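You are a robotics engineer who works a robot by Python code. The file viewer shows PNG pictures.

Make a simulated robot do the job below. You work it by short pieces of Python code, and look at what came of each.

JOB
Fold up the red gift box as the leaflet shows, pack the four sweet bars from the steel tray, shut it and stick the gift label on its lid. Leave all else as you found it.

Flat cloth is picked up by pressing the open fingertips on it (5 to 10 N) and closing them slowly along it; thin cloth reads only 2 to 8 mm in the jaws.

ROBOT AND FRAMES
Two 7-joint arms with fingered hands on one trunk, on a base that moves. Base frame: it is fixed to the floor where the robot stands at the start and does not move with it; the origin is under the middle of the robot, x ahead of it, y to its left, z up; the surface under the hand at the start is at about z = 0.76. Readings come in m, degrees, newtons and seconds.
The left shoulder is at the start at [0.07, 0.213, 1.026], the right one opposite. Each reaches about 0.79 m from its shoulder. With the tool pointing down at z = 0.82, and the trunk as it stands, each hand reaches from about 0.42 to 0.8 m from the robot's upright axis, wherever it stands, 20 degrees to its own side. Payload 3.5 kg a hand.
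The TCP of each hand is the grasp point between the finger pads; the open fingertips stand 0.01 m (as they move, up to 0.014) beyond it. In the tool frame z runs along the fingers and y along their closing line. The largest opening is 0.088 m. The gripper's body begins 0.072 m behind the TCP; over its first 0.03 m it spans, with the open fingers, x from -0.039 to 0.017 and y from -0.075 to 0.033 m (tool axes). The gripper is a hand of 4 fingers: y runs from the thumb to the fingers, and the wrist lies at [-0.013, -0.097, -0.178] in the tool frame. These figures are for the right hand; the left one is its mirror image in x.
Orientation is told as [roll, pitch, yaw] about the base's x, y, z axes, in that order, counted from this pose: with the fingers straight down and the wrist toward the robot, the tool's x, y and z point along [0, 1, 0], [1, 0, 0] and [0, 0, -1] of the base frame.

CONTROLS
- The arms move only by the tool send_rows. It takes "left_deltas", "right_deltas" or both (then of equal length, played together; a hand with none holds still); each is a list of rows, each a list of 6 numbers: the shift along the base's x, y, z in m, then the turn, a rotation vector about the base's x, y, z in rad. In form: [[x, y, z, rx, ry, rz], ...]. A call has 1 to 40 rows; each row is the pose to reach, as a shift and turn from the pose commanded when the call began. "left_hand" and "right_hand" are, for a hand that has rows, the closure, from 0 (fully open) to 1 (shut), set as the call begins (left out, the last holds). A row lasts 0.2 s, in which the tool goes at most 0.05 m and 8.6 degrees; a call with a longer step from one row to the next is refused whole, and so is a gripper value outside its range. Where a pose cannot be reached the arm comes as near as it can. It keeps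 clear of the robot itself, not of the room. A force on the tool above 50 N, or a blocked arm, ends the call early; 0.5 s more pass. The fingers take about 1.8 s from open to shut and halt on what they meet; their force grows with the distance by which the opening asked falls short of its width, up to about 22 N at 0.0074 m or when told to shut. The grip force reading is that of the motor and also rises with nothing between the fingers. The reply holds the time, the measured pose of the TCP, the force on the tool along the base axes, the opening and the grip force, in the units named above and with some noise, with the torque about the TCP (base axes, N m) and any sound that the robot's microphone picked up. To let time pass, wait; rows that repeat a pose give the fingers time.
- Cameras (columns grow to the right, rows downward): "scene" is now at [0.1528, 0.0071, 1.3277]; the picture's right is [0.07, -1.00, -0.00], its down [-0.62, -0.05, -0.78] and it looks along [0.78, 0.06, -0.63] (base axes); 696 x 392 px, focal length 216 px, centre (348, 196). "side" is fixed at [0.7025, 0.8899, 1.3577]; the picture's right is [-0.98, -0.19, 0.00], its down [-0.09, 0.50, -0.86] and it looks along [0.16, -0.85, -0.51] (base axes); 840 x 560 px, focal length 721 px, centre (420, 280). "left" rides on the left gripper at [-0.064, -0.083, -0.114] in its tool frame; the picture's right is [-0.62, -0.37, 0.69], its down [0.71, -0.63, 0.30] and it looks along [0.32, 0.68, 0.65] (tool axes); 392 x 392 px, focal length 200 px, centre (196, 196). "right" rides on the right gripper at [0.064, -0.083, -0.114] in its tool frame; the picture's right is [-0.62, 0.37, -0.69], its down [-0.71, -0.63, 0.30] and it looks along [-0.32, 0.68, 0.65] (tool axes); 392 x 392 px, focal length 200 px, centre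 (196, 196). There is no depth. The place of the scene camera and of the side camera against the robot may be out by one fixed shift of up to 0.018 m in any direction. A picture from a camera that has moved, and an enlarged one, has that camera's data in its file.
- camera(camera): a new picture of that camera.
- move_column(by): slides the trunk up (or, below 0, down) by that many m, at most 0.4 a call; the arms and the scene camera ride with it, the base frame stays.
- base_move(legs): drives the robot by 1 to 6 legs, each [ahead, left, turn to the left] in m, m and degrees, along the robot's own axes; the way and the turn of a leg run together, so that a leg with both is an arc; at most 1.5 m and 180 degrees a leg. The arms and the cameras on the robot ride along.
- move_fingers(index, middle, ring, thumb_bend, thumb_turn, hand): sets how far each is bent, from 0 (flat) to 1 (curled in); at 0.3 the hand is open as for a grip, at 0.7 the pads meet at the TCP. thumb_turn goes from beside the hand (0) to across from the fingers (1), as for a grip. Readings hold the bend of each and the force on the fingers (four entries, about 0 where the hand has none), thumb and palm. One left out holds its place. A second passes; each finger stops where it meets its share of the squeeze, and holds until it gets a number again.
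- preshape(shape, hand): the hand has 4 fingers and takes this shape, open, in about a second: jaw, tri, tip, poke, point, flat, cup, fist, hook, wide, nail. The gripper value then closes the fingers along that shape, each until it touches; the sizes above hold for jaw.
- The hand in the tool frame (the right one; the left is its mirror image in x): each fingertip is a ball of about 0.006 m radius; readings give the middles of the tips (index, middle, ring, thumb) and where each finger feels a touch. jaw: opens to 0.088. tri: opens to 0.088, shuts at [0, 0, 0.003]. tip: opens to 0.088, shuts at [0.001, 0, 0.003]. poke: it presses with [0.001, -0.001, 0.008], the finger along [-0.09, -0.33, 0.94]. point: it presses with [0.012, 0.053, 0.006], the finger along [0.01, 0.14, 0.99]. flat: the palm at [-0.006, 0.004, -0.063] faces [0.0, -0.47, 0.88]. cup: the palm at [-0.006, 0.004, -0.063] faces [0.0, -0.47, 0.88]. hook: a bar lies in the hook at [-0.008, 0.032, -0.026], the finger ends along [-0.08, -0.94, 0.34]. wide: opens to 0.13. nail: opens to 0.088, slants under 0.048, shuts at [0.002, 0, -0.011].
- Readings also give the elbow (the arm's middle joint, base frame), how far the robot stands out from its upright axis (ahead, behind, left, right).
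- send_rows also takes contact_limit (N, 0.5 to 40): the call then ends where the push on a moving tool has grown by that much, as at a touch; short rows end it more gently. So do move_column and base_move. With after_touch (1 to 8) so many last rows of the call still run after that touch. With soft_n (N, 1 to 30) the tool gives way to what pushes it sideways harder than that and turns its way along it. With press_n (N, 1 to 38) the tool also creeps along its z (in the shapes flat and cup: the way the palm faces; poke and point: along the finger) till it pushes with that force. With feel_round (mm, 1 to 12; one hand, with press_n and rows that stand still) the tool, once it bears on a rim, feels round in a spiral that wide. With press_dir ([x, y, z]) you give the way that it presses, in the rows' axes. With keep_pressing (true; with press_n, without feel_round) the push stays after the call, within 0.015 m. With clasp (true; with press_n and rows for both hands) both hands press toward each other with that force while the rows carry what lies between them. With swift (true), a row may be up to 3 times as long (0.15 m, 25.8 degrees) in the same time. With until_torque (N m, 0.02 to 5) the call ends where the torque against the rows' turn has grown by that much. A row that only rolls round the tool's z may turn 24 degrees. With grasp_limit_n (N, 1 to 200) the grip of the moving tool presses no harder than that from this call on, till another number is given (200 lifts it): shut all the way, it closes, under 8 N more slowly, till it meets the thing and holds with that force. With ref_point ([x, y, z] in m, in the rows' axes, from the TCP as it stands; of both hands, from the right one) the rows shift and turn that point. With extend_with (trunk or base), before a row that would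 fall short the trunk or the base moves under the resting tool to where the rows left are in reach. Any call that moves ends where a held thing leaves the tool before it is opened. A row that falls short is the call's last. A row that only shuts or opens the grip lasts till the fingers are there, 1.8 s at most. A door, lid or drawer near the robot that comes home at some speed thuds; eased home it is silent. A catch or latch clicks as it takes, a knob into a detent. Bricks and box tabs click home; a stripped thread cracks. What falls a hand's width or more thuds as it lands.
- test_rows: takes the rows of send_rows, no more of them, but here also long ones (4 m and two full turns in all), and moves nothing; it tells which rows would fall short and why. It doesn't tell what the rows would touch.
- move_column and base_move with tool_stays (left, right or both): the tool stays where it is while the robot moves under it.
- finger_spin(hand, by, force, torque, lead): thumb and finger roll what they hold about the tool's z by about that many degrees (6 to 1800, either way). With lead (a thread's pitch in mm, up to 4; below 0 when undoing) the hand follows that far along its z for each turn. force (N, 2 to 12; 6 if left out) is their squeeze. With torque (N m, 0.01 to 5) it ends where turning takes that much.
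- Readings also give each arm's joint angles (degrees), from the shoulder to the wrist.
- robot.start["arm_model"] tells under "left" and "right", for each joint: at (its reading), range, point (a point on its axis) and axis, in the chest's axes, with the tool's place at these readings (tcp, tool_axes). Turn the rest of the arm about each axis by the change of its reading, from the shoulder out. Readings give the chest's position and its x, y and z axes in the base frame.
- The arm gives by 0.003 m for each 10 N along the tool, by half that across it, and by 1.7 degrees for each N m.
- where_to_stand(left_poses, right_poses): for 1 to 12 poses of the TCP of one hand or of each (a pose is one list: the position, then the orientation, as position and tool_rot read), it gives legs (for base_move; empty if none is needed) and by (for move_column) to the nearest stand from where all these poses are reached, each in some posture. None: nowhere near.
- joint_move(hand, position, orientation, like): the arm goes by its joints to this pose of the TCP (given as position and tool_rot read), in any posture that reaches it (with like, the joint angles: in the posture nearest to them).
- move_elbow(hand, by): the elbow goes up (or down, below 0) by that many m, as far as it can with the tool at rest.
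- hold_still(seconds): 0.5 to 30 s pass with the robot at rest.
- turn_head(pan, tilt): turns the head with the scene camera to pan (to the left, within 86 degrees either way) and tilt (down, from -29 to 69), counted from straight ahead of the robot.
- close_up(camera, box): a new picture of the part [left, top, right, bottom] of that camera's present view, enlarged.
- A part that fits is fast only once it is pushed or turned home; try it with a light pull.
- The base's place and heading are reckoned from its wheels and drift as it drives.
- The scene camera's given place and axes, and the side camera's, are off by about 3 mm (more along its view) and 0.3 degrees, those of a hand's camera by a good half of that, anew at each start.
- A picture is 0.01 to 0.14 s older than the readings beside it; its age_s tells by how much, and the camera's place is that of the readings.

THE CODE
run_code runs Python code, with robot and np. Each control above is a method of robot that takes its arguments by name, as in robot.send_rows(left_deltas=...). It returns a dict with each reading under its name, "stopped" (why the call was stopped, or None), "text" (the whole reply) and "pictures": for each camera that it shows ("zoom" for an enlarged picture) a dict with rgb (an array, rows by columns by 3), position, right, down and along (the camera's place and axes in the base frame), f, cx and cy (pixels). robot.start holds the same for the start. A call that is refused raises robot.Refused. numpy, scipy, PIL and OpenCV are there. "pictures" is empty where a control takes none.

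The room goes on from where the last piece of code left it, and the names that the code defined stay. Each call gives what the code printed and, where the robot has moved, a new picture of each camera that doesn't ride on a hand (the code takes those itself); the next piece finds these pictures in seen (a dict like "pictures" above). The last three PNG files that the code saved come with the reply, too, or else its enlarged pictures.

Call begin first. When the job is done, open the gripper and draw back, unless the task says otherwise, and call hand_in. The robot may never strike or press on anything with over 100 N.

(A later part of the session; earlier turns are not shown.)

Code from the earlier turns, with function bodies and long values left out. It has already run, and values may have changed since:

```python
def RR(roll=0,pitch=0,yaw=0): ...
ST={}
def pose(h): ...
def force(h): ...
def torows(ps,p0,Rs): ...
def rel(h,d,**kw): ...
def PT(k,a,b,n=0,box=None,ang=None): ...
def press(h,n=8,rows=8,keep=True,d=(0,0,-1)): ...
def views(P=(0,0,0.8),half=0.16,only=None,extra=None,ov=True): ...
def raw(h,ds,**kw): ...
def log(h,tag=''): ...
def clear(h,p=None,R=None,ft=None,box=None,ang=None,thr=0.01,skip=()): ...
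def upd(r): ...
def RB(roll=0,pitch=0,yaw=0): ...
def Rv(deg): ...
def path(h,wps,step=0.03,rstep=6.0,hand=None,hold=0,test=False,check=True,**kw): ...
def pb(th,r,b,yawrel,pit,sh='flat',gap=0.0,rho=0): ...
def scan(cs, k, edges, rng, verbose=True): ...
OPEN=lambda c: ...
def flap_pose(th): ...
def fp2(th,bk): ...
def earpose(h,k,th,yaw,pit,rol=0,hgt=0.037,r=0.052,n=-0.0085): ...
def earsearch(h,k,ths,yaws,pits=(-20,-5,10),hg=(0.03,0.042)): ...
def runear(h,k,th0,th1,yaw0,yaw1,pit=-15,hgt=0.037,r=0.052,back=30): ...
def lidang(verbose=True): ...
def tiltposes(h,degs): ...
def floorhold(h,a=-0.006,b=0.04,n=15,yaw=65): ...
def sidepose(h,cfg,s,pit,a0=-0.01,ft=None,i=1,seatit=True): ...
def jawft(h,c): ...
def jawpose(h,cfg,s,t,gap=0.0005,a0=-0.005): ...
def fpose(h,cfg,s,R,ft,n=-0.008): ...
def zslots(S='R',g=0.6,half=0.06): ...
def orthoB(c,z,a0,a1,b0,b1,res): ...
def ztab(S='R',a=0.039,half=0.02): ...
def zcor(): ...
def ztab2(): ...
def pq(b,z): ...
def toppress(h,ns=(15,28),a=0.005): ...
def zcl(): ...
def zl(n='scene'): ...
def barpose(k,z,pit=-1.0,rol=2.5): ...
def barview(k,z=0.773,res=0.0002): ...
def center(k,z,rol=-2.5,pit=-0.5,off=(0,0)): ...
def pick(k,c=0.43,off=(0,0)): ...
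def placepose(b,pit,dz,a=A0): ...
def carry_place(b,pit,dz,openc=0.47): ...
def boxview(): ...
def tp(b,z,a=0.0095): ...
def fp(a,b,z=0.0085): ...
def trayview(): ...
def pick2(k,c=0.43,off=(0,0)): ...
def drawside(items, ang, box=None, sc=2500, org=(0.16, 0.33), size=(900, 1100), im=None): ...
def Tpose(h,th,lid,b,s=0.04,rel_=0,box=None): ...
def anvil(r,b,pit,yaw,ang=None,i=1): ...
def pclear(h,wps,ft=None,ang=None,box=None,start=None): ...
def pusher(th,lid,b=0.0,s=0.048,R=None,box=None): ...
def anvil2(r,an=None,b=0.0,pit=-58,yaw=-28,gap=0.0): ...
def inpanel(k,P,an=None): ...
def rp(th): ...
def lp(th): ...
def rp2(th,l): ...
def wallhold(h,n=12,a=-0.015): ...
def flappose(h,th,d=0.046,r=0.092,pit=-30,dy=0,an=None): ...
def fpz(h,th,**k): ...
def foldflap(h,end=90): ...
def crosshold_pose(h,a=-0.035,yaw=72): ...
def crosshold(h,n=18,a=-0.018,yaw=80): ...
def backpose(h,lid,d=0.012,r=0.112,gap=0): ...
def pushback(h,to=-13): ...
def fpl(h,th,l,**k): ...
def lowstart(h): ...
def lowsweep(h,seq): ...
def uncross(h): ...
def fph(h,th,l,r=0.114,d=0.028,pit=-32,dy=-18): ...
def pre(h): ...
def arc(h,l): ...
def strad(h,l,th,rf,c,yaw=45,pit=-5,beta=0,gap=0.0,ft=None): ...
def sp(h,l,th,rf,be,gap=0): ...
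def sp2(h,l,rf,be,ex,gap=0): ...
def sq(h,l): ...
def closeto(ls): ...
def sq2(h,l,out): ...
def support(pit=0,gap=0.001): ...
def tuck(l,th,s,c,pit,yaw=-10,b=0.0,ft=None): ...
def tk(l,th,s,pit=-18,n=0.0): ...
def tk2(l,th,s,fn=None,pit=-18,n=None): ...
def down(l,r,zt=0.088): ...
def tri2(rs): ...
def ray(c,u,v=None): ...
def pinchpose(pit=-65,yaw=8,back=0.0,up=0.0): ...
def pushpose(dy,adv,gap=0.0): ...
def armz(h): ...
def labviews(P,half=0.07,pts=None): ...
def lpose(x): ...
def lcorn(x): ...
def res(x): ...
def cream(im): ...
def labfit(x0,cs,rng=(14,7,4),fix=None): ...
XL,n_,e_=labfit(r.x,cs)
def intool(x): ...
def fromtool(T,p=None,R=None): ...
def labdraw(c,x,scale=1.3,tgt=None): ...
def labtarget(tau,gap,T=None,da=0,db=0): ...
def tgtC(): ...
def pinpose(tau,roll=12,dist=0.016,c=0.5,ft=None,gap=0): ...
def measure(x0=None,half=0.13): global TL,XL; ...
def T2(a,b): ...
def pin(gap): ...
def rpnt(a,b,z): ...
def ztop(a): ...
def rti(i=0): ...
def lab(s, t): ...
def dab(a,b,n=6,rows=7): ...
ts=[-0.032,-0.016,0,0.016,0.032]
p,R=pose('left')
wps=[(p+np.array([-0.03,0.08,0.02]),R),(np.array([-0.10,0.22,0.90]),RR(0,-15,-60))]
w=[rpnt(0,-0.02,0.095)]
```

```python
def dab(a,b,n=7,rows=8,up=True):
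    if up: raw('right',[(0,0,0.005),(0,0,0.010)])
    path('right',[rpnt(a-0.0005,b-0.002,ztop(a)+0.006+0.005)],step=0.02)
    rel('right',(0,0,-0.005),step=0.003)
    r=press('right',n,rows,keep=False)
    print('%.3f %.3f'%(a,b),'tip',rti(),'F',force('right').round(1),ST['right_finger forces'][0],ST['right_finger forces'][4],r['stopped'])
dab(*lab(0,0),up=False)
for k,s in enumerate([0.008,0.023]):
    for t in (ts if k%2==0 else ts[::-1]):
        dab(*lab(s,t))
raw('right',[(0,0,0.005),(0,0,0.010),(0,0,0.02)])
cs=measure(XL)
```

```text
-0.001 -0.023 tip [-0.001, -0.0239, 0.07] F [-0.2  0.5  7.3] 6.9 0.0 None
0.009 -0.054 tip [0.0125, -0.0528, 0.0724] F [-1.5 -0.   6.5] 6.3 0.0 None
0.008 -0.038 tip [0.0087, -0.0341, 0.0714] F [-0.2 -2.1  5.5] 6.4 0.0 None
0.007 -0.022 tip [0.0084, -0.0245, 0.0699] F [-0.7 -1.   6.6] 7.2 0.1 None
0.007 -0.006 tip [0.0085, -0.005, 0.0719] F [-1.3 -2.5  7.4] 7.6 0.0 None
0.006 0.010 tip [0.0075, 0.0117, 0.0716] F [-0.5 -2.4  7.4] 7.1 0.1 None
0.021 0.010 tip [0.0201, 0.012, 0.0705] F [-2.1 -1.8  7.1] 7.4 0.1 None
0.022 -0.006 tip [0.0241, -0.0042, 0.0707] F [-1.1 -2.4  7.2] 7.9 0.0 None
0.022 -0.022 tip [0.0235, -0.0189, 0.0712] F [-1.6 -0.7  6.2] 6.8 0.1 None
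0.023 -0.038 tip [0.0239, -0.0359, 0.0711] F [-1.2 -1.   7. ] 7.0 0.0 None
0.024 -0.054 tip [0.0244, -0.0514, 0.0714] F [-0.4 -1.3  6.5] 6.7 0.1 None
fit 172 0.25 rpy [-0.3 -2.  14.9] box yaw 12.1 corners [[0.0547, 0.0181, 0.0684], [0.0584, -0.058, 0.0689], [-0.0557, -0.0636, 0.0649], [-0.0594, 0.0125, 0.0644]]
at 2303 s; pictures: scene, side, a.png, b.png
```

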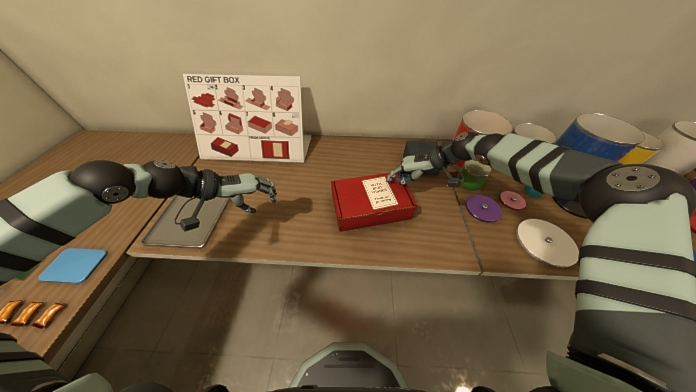

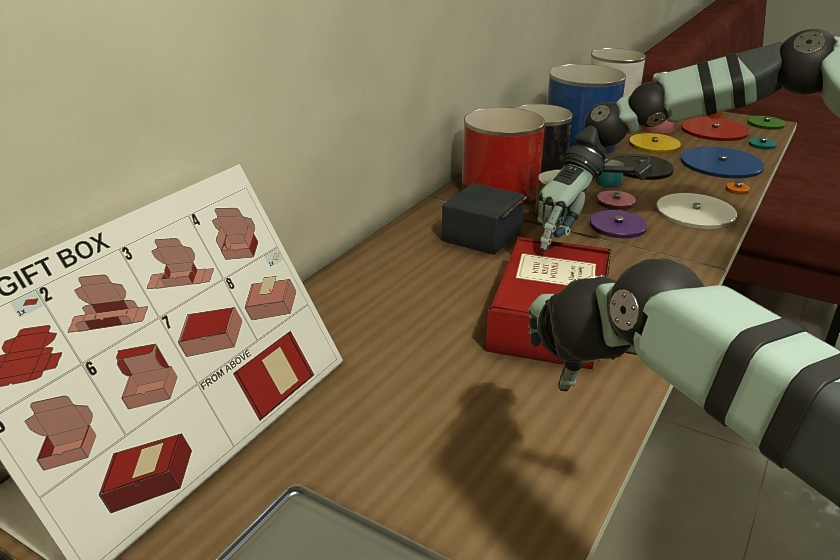

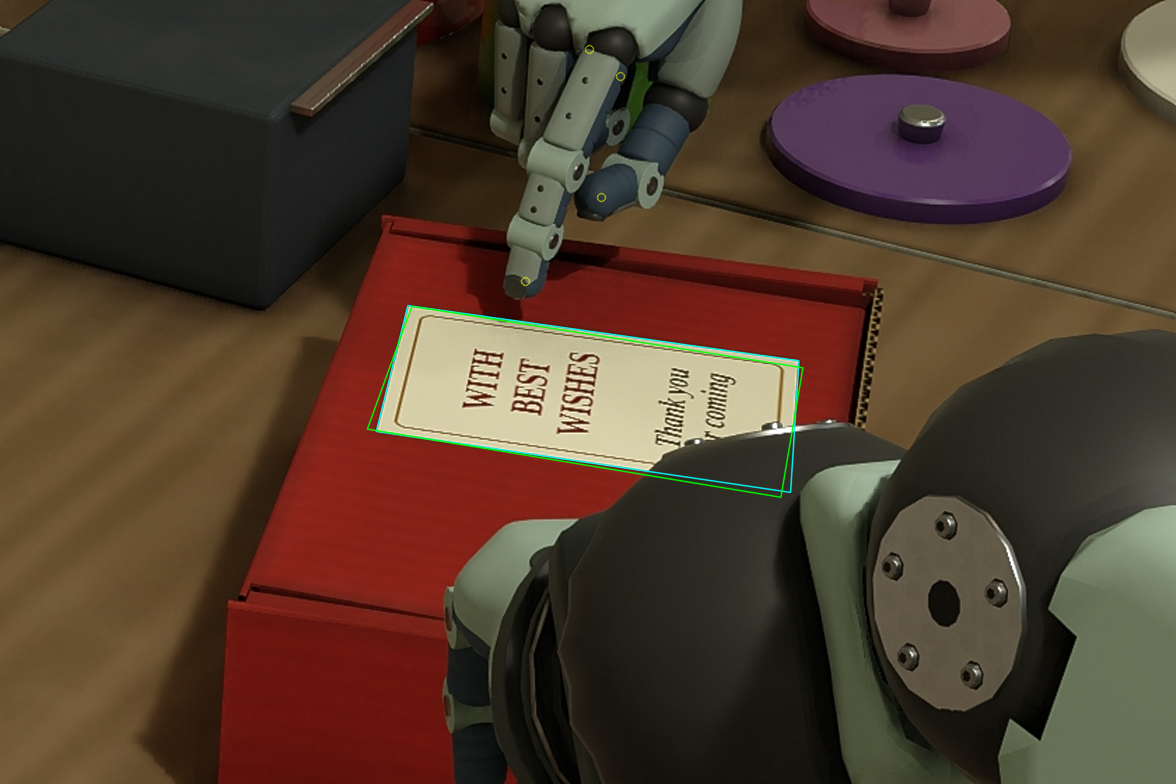

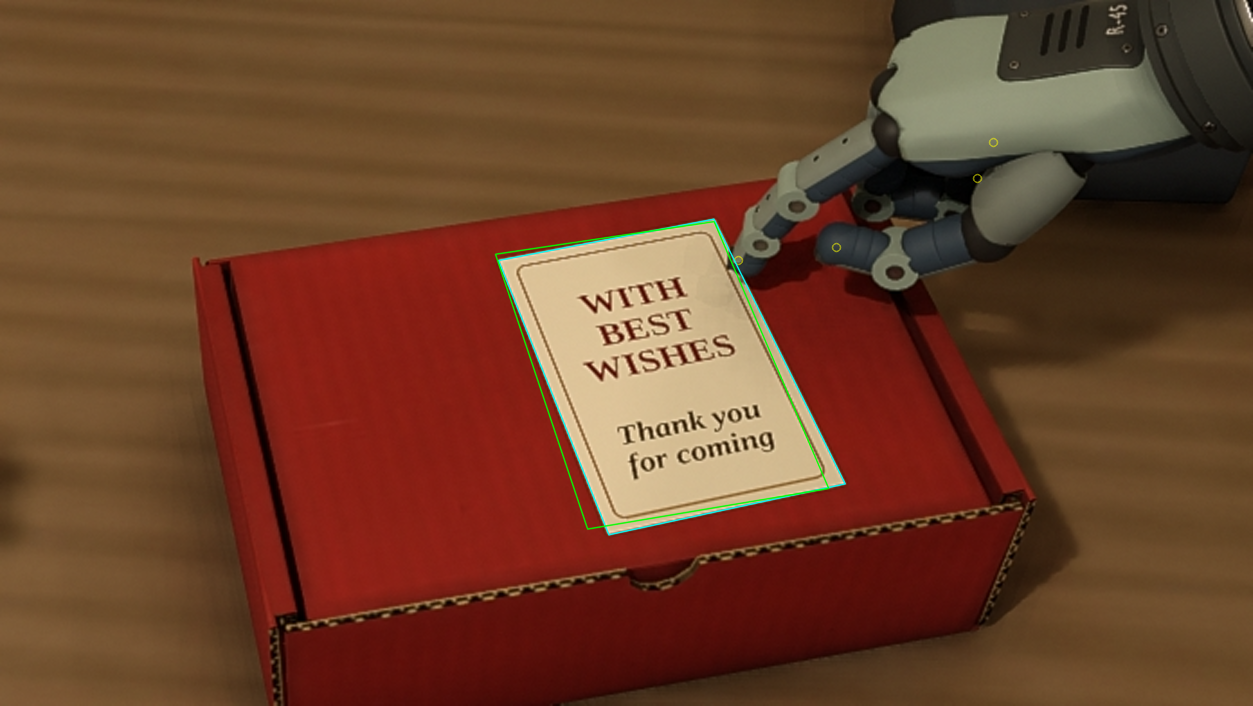

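```python
def dab(a,b,n=7,rows=8,up=True):
    if up: raw('right',[(0,0,0.005),(0,0,0.010)])
    path('right',[rpnt(a-0.0015,b-0.0035,ztop(a)+0.006+0.005)],step=0.02)
    rel('right',(0,0,-0.005),step=0.003)
    r=press('right',n,rows,keep=False)
    print('%.3f %.3f'%(a,b),'tip',rti(),'F',force('right').round(1),ST['right_finger forces'][0],ST['right_finger forces'][4],r['stopped'])
first=True
for k,s in enumerate([0.037,0.051]):
    for t in (ts if k%2==0 else ts[::-1]):
        dab(*lab(s,t),up=not first); first=False
raw('right',[(0,0,0.005),(0,0,0.010),(0,0,0.02)])
first=True
for k,s in enumerate([-0.008,-0.023,-0.037,-0.051]):
    for t in (ts if k%2==0 else ts[::-1]):
        dab(*lab(s,t),n=7 if s>-0.03 else 6,up=not first); first=False
raw('right',[(0,0,0.005),(0,0,0.010),(0,0,0.02),(0,0,0.035)])
cs=measure(XL)
```

```text
0.038 -0.053 tip [0.0387, -0.0551, 0.0714] F [-2.2 -2.1  6.8] 7.5 0.1 None
0.037 -0.037 tip [0.0387, -0.032, 0.0716] F [-0.8 -0.7  6.8] 7.1 0.0 None
0.036 -0.021 tip [0.0361, -0.0181, 0.0702] F [-1.1 -2.   8.2] 7.8 0.0 None
0.036 -0.005 tip [0.0361, -0.0049, 0.0726] F [-0.9 -3.   7.6] 7.6 0.0 None
0.035 0.011 tip [0.0319, 0.0088, 0.0724] F [-0.8 -1.1  7.5] 6.9 0.1 None
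0.049 0.012 tip [0.0497, 0.0125, 0.0721] F [-0.9 -1.5  8. ] 7.2 0.0 None
0.050 -0.004 tip [0.0488, -0.0026, 0.0715] F [-0.7 -0.7  7. ] 6.4 0.1 None
0.050 -0.020 tip [0.0496, -0.0222, 0.0741] F [-0.3 -2.5  6.7] 7.0 0.0 None
0.051 -0.036 tip [0.0486, -0.0337, 0.0736] F [-0.6 -0.8  6.3] 6.9 0.1 None
0.052 -0.052 tip [0.0501, -0.052, 0.0716] F [-1.  -0.3  6.7] 7.2 0.0 None
-0.007 -0.055 tip [-0.0081, -0.0574, 0.0717] F [ 0.4 -1.8  6.5] 6.4 0.1 None
-0.008 -0.039 tip [-0.0065, -0.0392, 0.07] F [-1.9 -2.5  6.5] 6.4 0.0 None
-0.008 -0.023 tip [-0.0092, -0.0244, 0.0702] F [-1.3 -2.   6.6] 7.1 0.0 None
-0.009 -0.007 tip [-0.0078, -0.006, 0.0702] F [-1.6 -1.6  9. ] 8.0 0.1 None
-0.010 0.009 tip [-0.0108, 0.0084, 0.0696] F [-0.2 -2.1  7.4] 6.7 0.1 None
-0.025 0.008 tip [-0.0248, 0.0034, 0.0707] F [-0.2 -1.2  6.9] 6.8 0.0 None
-0.024 -0.008 tip [-0.0233, -0.0074, 0.0691] F [-0.5 -1.6  5.8] 6.6 0.0 None
-0.023 -0.024 tip [-0.0237, -0.0245, 0.07] F [-0.8 -2.8  7.6] 7.5 0.0 None
-0.023 -0.040 tip [-0.0231, -0.0405, 0.0695] F [-0.6 -2.4  8.8] 8.0 0.1 None
-0.022 -0.056 tip [-0.0224, -0.0572, 0.0699] F [-1.1 -3.5  7.4] 8.0 0.0 None
-0.036 -0.056 tip [-0.0341, -0.0548, 0.0685] F [-1.5 -0.7  4.7] 5.3 0.0 None
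-0.037 -0.040 tip [-0.0375, -0.0424, 0.0683] F [-0.8  0.1  6.7] 5.8 0.0 None
-0.037 -0.025 tip [-0.0362, -0.0248, 0.0704] F [-0.9  0.5  5.7] 5.5 0.0 None
-0.038 -0.009 tip [-0.0392, -0.007, 0.0684] F [-1.  -0.2  6.3] 5.9 0.0 None
-0.039 0.007 tip [-0.0391, 0.009, 0.0704] F [-0.6 -1.1  6.1] 5.7 0.0 None
-0.053 0.007 tip [-0.0523, 0.0041, 0.0679] F [-0.7 -1.7  5.8] 5.9 0.0 None
-0.052 -0.009 tip [-0.0534, -0.0141, 0.0687] F [-1.  -2.1  6.9] 6.4 0.0 None
-0.051 -0.025 tip [-0.0516, -0.0255, 0.0693] F [-1.2 -1.8  7.2] 7.2 0.1 None
-0.051 -0.041 tip [-0.0479, -0.0408, 0.0697] F [-1.  -1.7  6.4] 5.9 0.0 None
-0.050 -0.057 tip [-0.0508, -0.0573, 0.0716] F [-0.8 -2.4  6.4] 6.5 0.1 None
fit 173 0.14 rpy [-0.4 -2.  14.9] box yaw 12.1 corners [[0.0548, 0.0183, 0.0683], [0.0586, -0.0578, 0.0688], [-0.0555, -0.0635, 0.0648], [-0.0592, 0.0126, 0.0643]]
at 2435 s; pictures: scene, side, a.png, b.png
```

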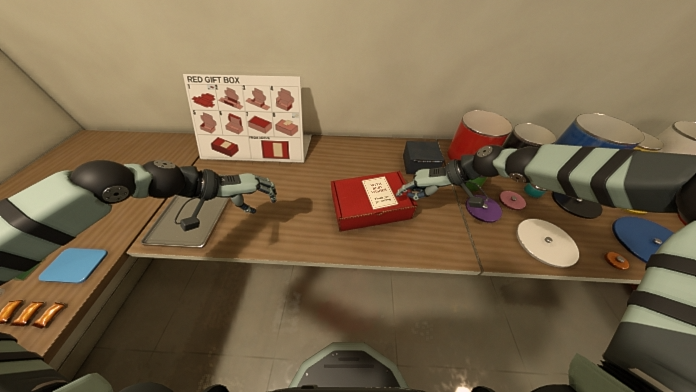

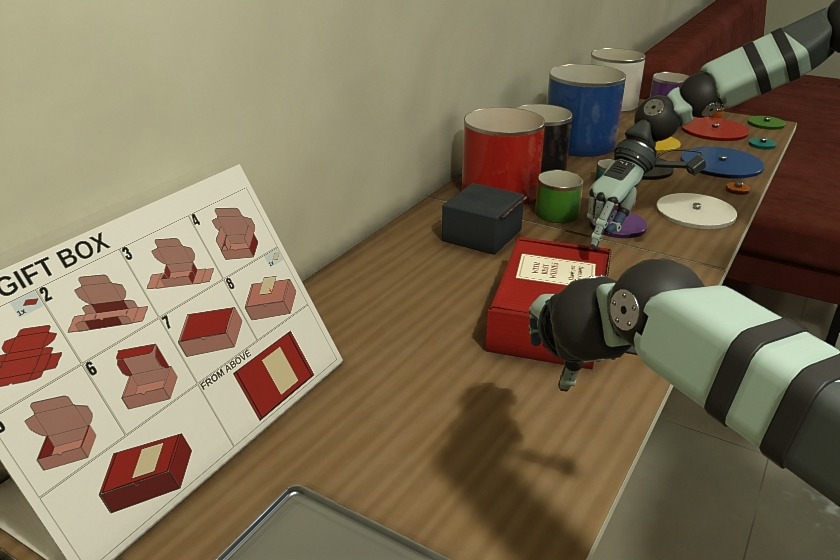

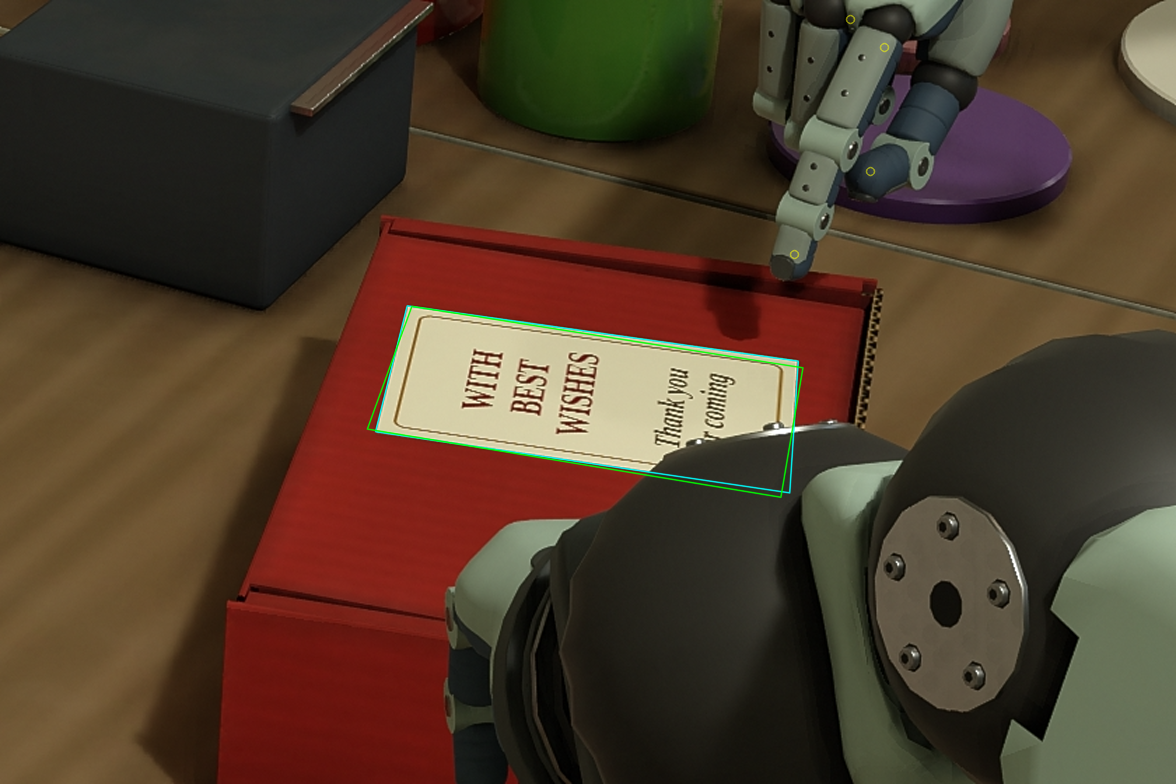

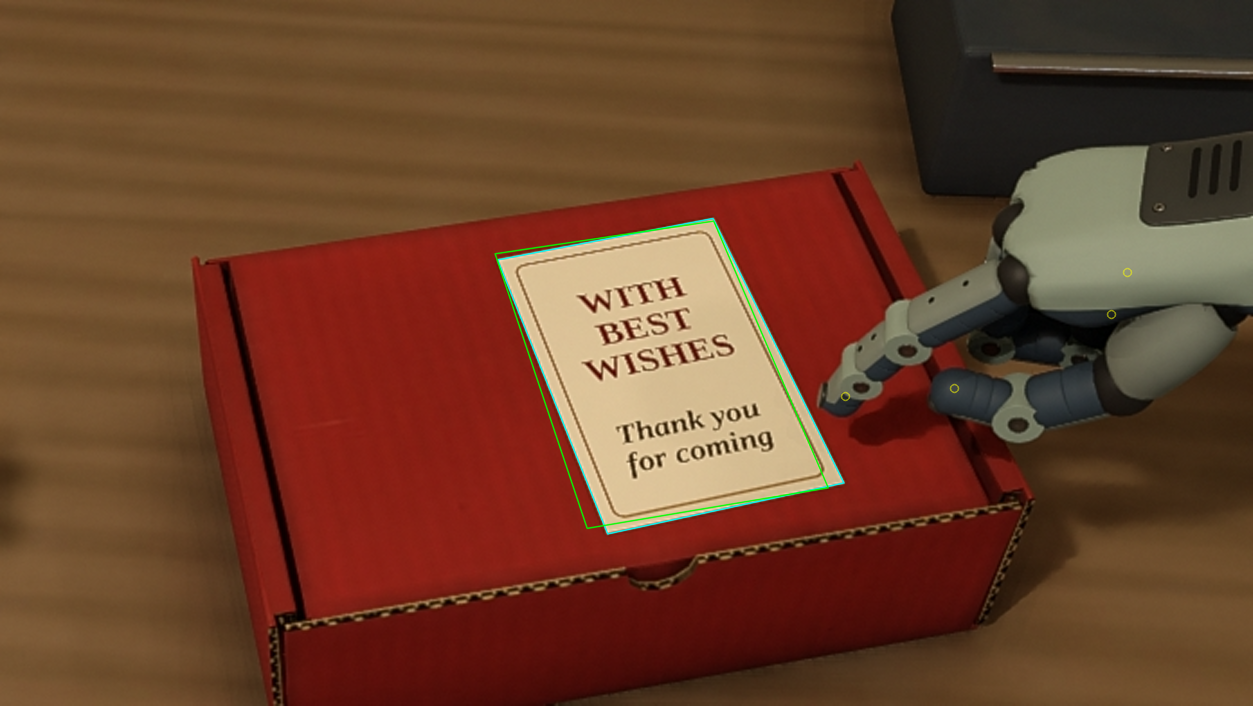

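```python
p,R=pose('right')
wr=[(p+np.array([-0.01,-0.03,0.05]),R),(np.array([-0.14,-0.30,0.95]),RR(0,-10,60))]
print(pclear('right',wr)); path('right',wr)
wl=[(np.array([-0.20,0.30,0.93]),RR(0,-15,-55))]
print(pclear('left',wl)); path('left',wl)
for h in ['left','right']:
    upd(robot.preshape(shape='jaw',hand=h))
    r=upd(robot.send_rows(**{h+'_deltas':[[0]*6]*3,h+'_hand':0.0}))
r=upd(robot.hold_still(seconds=10)); print(r['text'][:1500])
views(PT('floor',0,0,0.05),0.15,ov=False)
```

```text
{}
{}
time_s: 2452.9
left_position: [0.5981, 0.3541, 0.93]
left_tool_rot: [0.1, -15.0, -72.4]
left_ft_force: [-0.6, 0.6, -0.5]
left_mean force: [0.05, -0.07, -0.02]
left_wrist_torque: [0.0, 0.01, 0.01]
left_gripper_width: 0.0826
left_grasp_force: 0.1
left_shape: jaw
left_bend: [0.3, 0.3, 0.3, 0.34, 0.97]
left_finger forces: [0.1, 0.1, 0.0, 0.1, 0.1, 0.1]
left_fingertips: [[-0.0058, 0.0474, 0.0018], [0.0084, 0.0492, 0.0022], [0.0223, 0.0495, -0.0003], [0.0002, -0.0504, 0.0011]]
left_joint angles: [130.6, 98.6, 76.2, 124.6, 63.7, -29.8, -101.6]
left_elbow: [0.3595, 0.6478, 1.0216]
right_position: [0.4754, -0.2352, 0.9485]
right_tool_rot: [0.1, -10.0, 42.7]
right_ft_force: [0.2, -0.1, -0.4]
right_mean force: [0.08, -0.01, 0.02]
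right_wrist_torque: [0.0, 0.01, 0.0]
right_gripper_width: 0.0874
right_grasp_force: 0.0
right_shape: jaw
right_bend: [0.3, 0.3, 0.3, 0.3, 0.97]
right_finger forces: [0.0, 0.0, 0.1, 0.0, 0.0, 0.0]
right_fingertips: [[0.0051, 0.0487, 0.0029], [-0.0084, 0.05, 0.0026], [-0.0233, 0.0515, -0.0002], [0.0003, -0.0496, 0.001]]
right_joint angles: [169.8, 73.2, 21.1, 109.8, 44.6, -39.3, -100.9]
right_elbow: [0.1132, -0.3247, 1.1273]
trunk travel left (down, up): [-0.602, 0.238]
robot x, y, heading: [0.1479, 0.1822, -17.5]
stands out: [0.489, 0.265, 0.572, 0.564]
chest position: [0.1524, 0.1816, 1.0391]
chest axes: [[0.9542, -0.2991, -0.0018], [0.2991, 0.9542, -0.0001], [0.0017, -0.0005, 1.0]]
head pan, tilt: [0.1, 50.0]
at 2453 s; pictures: scene, side, a.png, b.png
```

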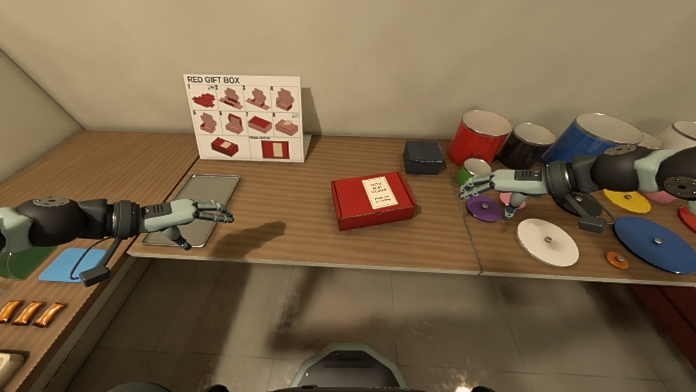

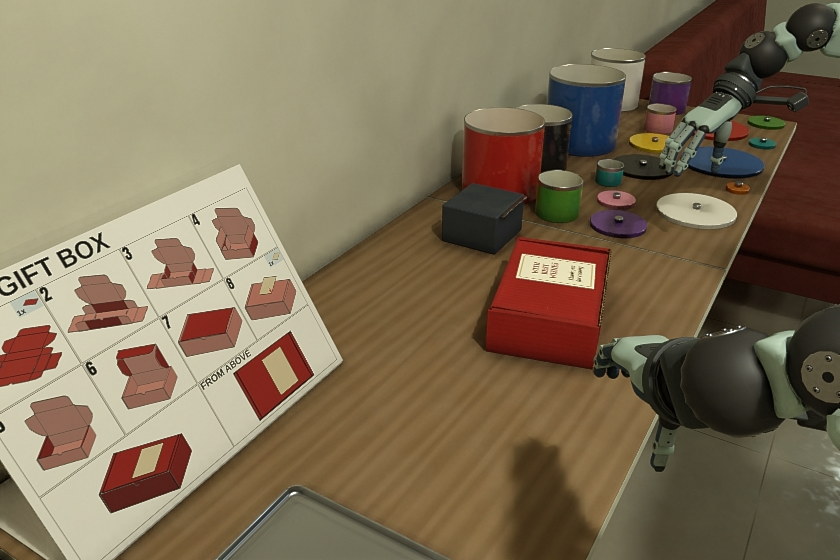

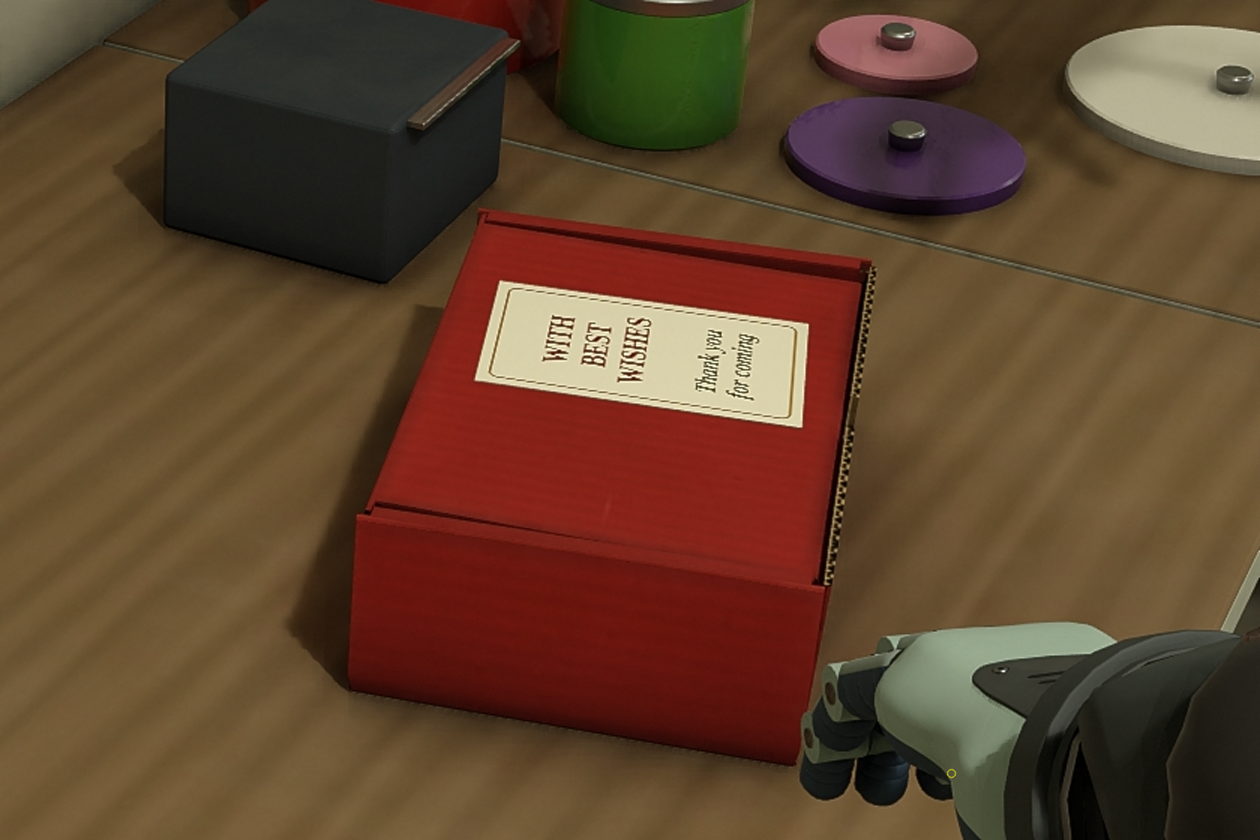

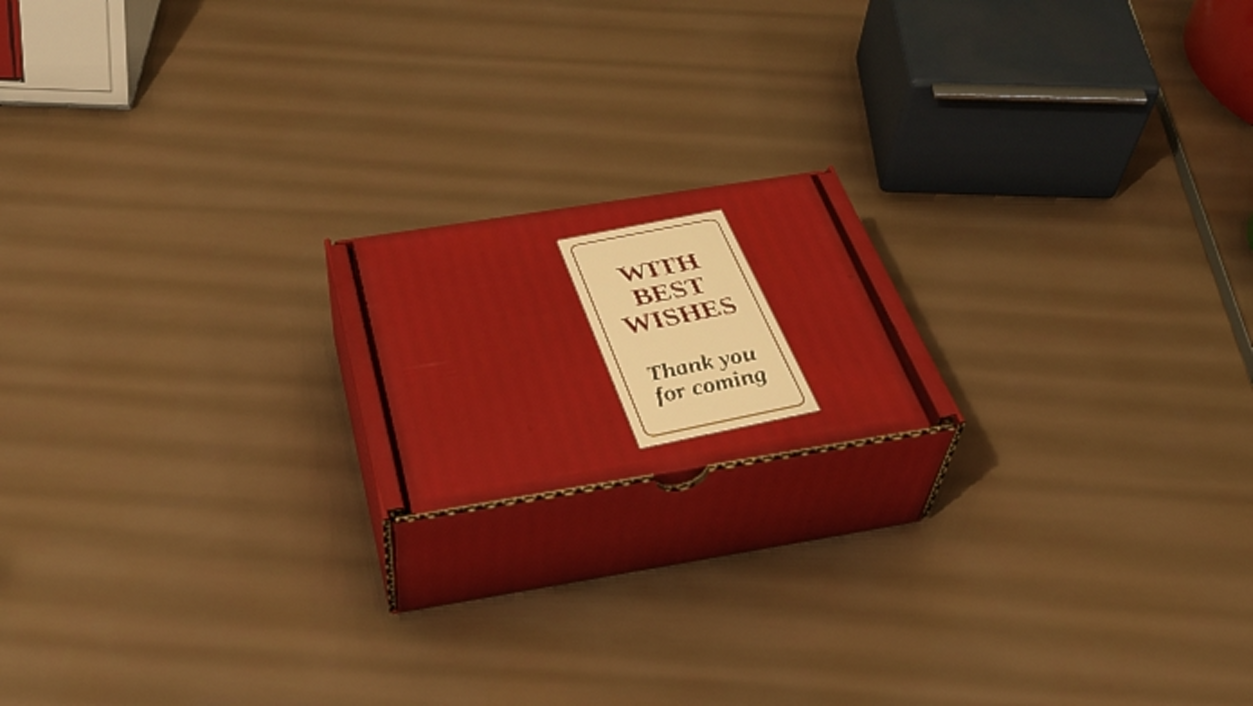

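```python
from PIL import Image
s0=robot.start['pictures']['side']['rgb'] if 'pictures' in robot.start else robot.start['side']['rgb']
s1=robot.camera(camera='side')['pictures']['side']['rgb']
d=np.abs(s0.astype(int)-s1.astype(int)).max(2); d=np.repeat((np.clip(d*3,0,255)).astype(np.uint8)[...,None],3,2)
Image.fromarray(np.vstack([np.hstack([s0,s1]),np.hstack([d,((s0.astype(int)+s1)//2).astype(np.uint8)])])).save('a.png')
z=robot.close_up(camera='scene',box=[178,66,312,168])['pictures']['zoom']['rgb']
Image.fromarray(z).resize((z.shape[1]*2,z.shape[0]*2),Image.LANCZOS).save('b.png')
```

```text
at 2453 s; pictures: a.png, b.png
```

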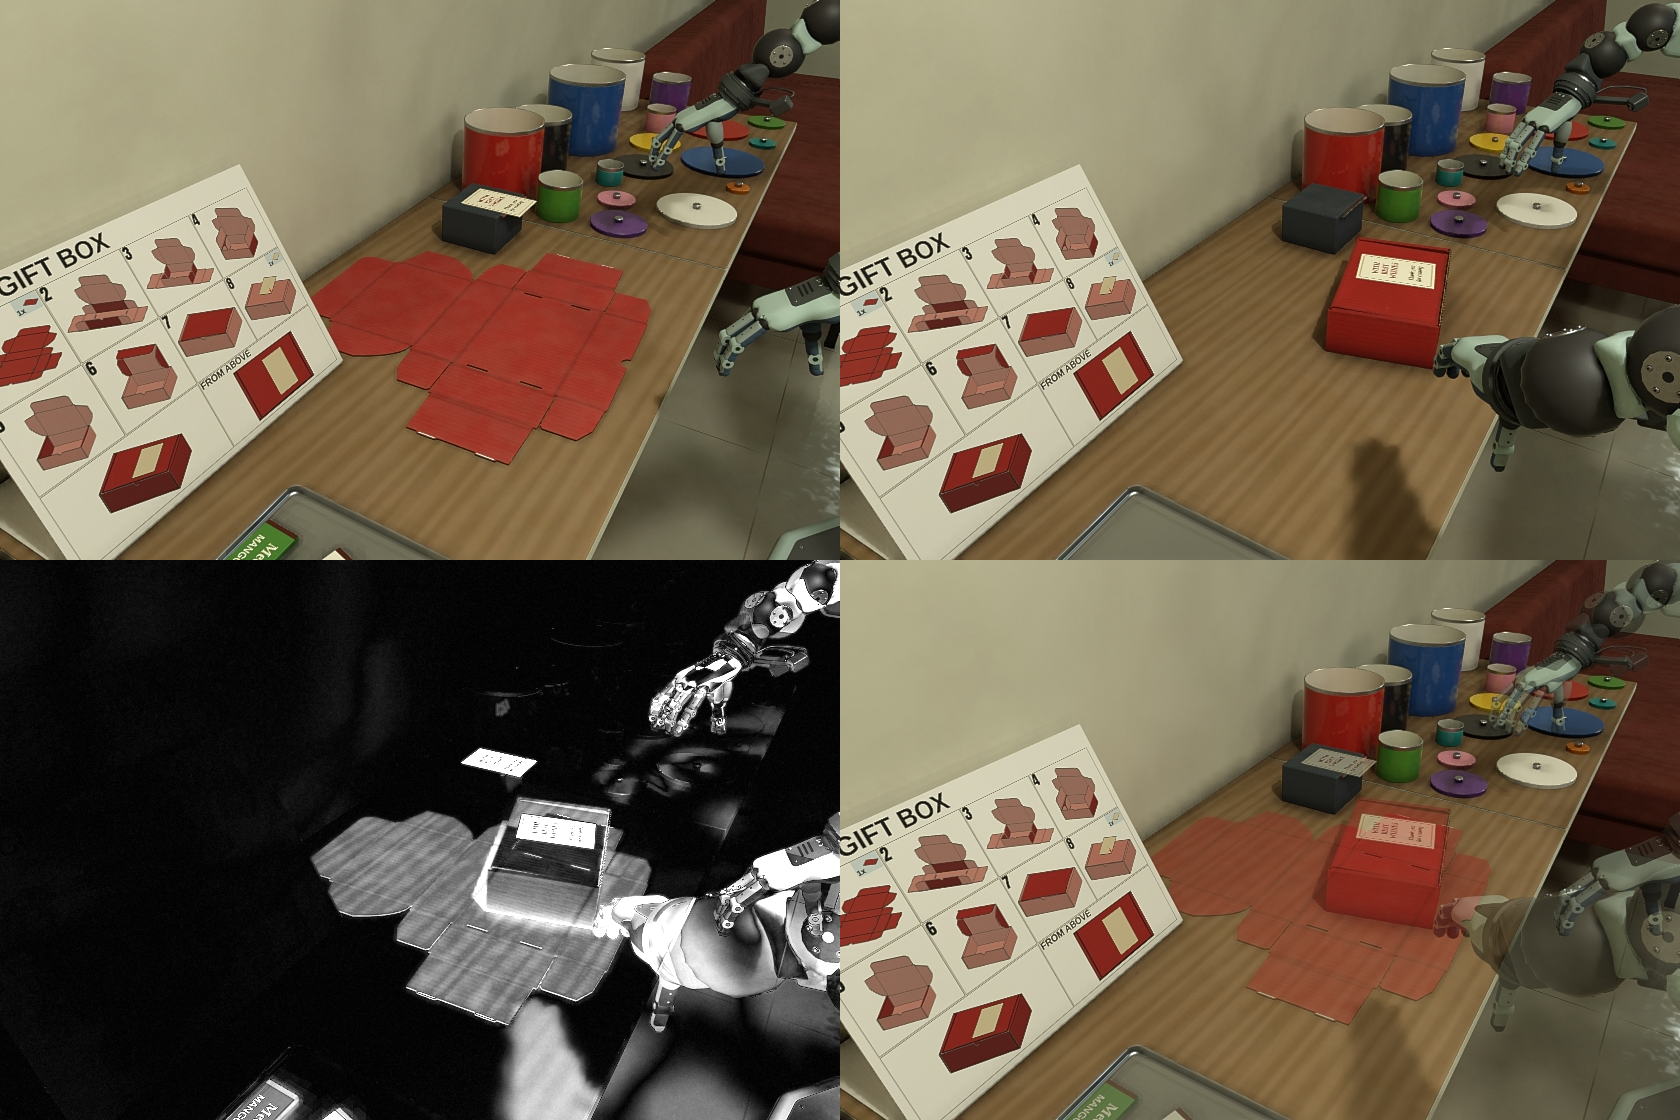

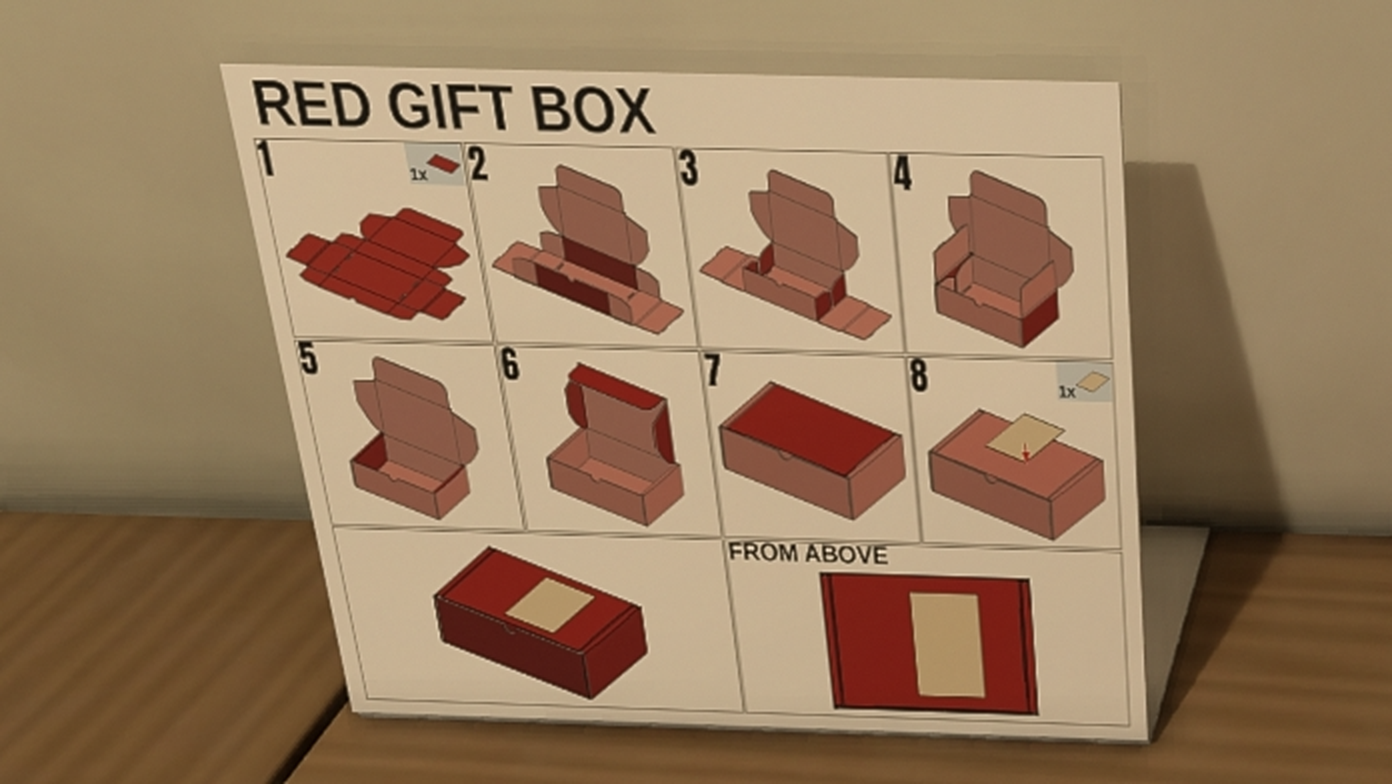

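Request:
hand_in()

```text
Handed in.
```

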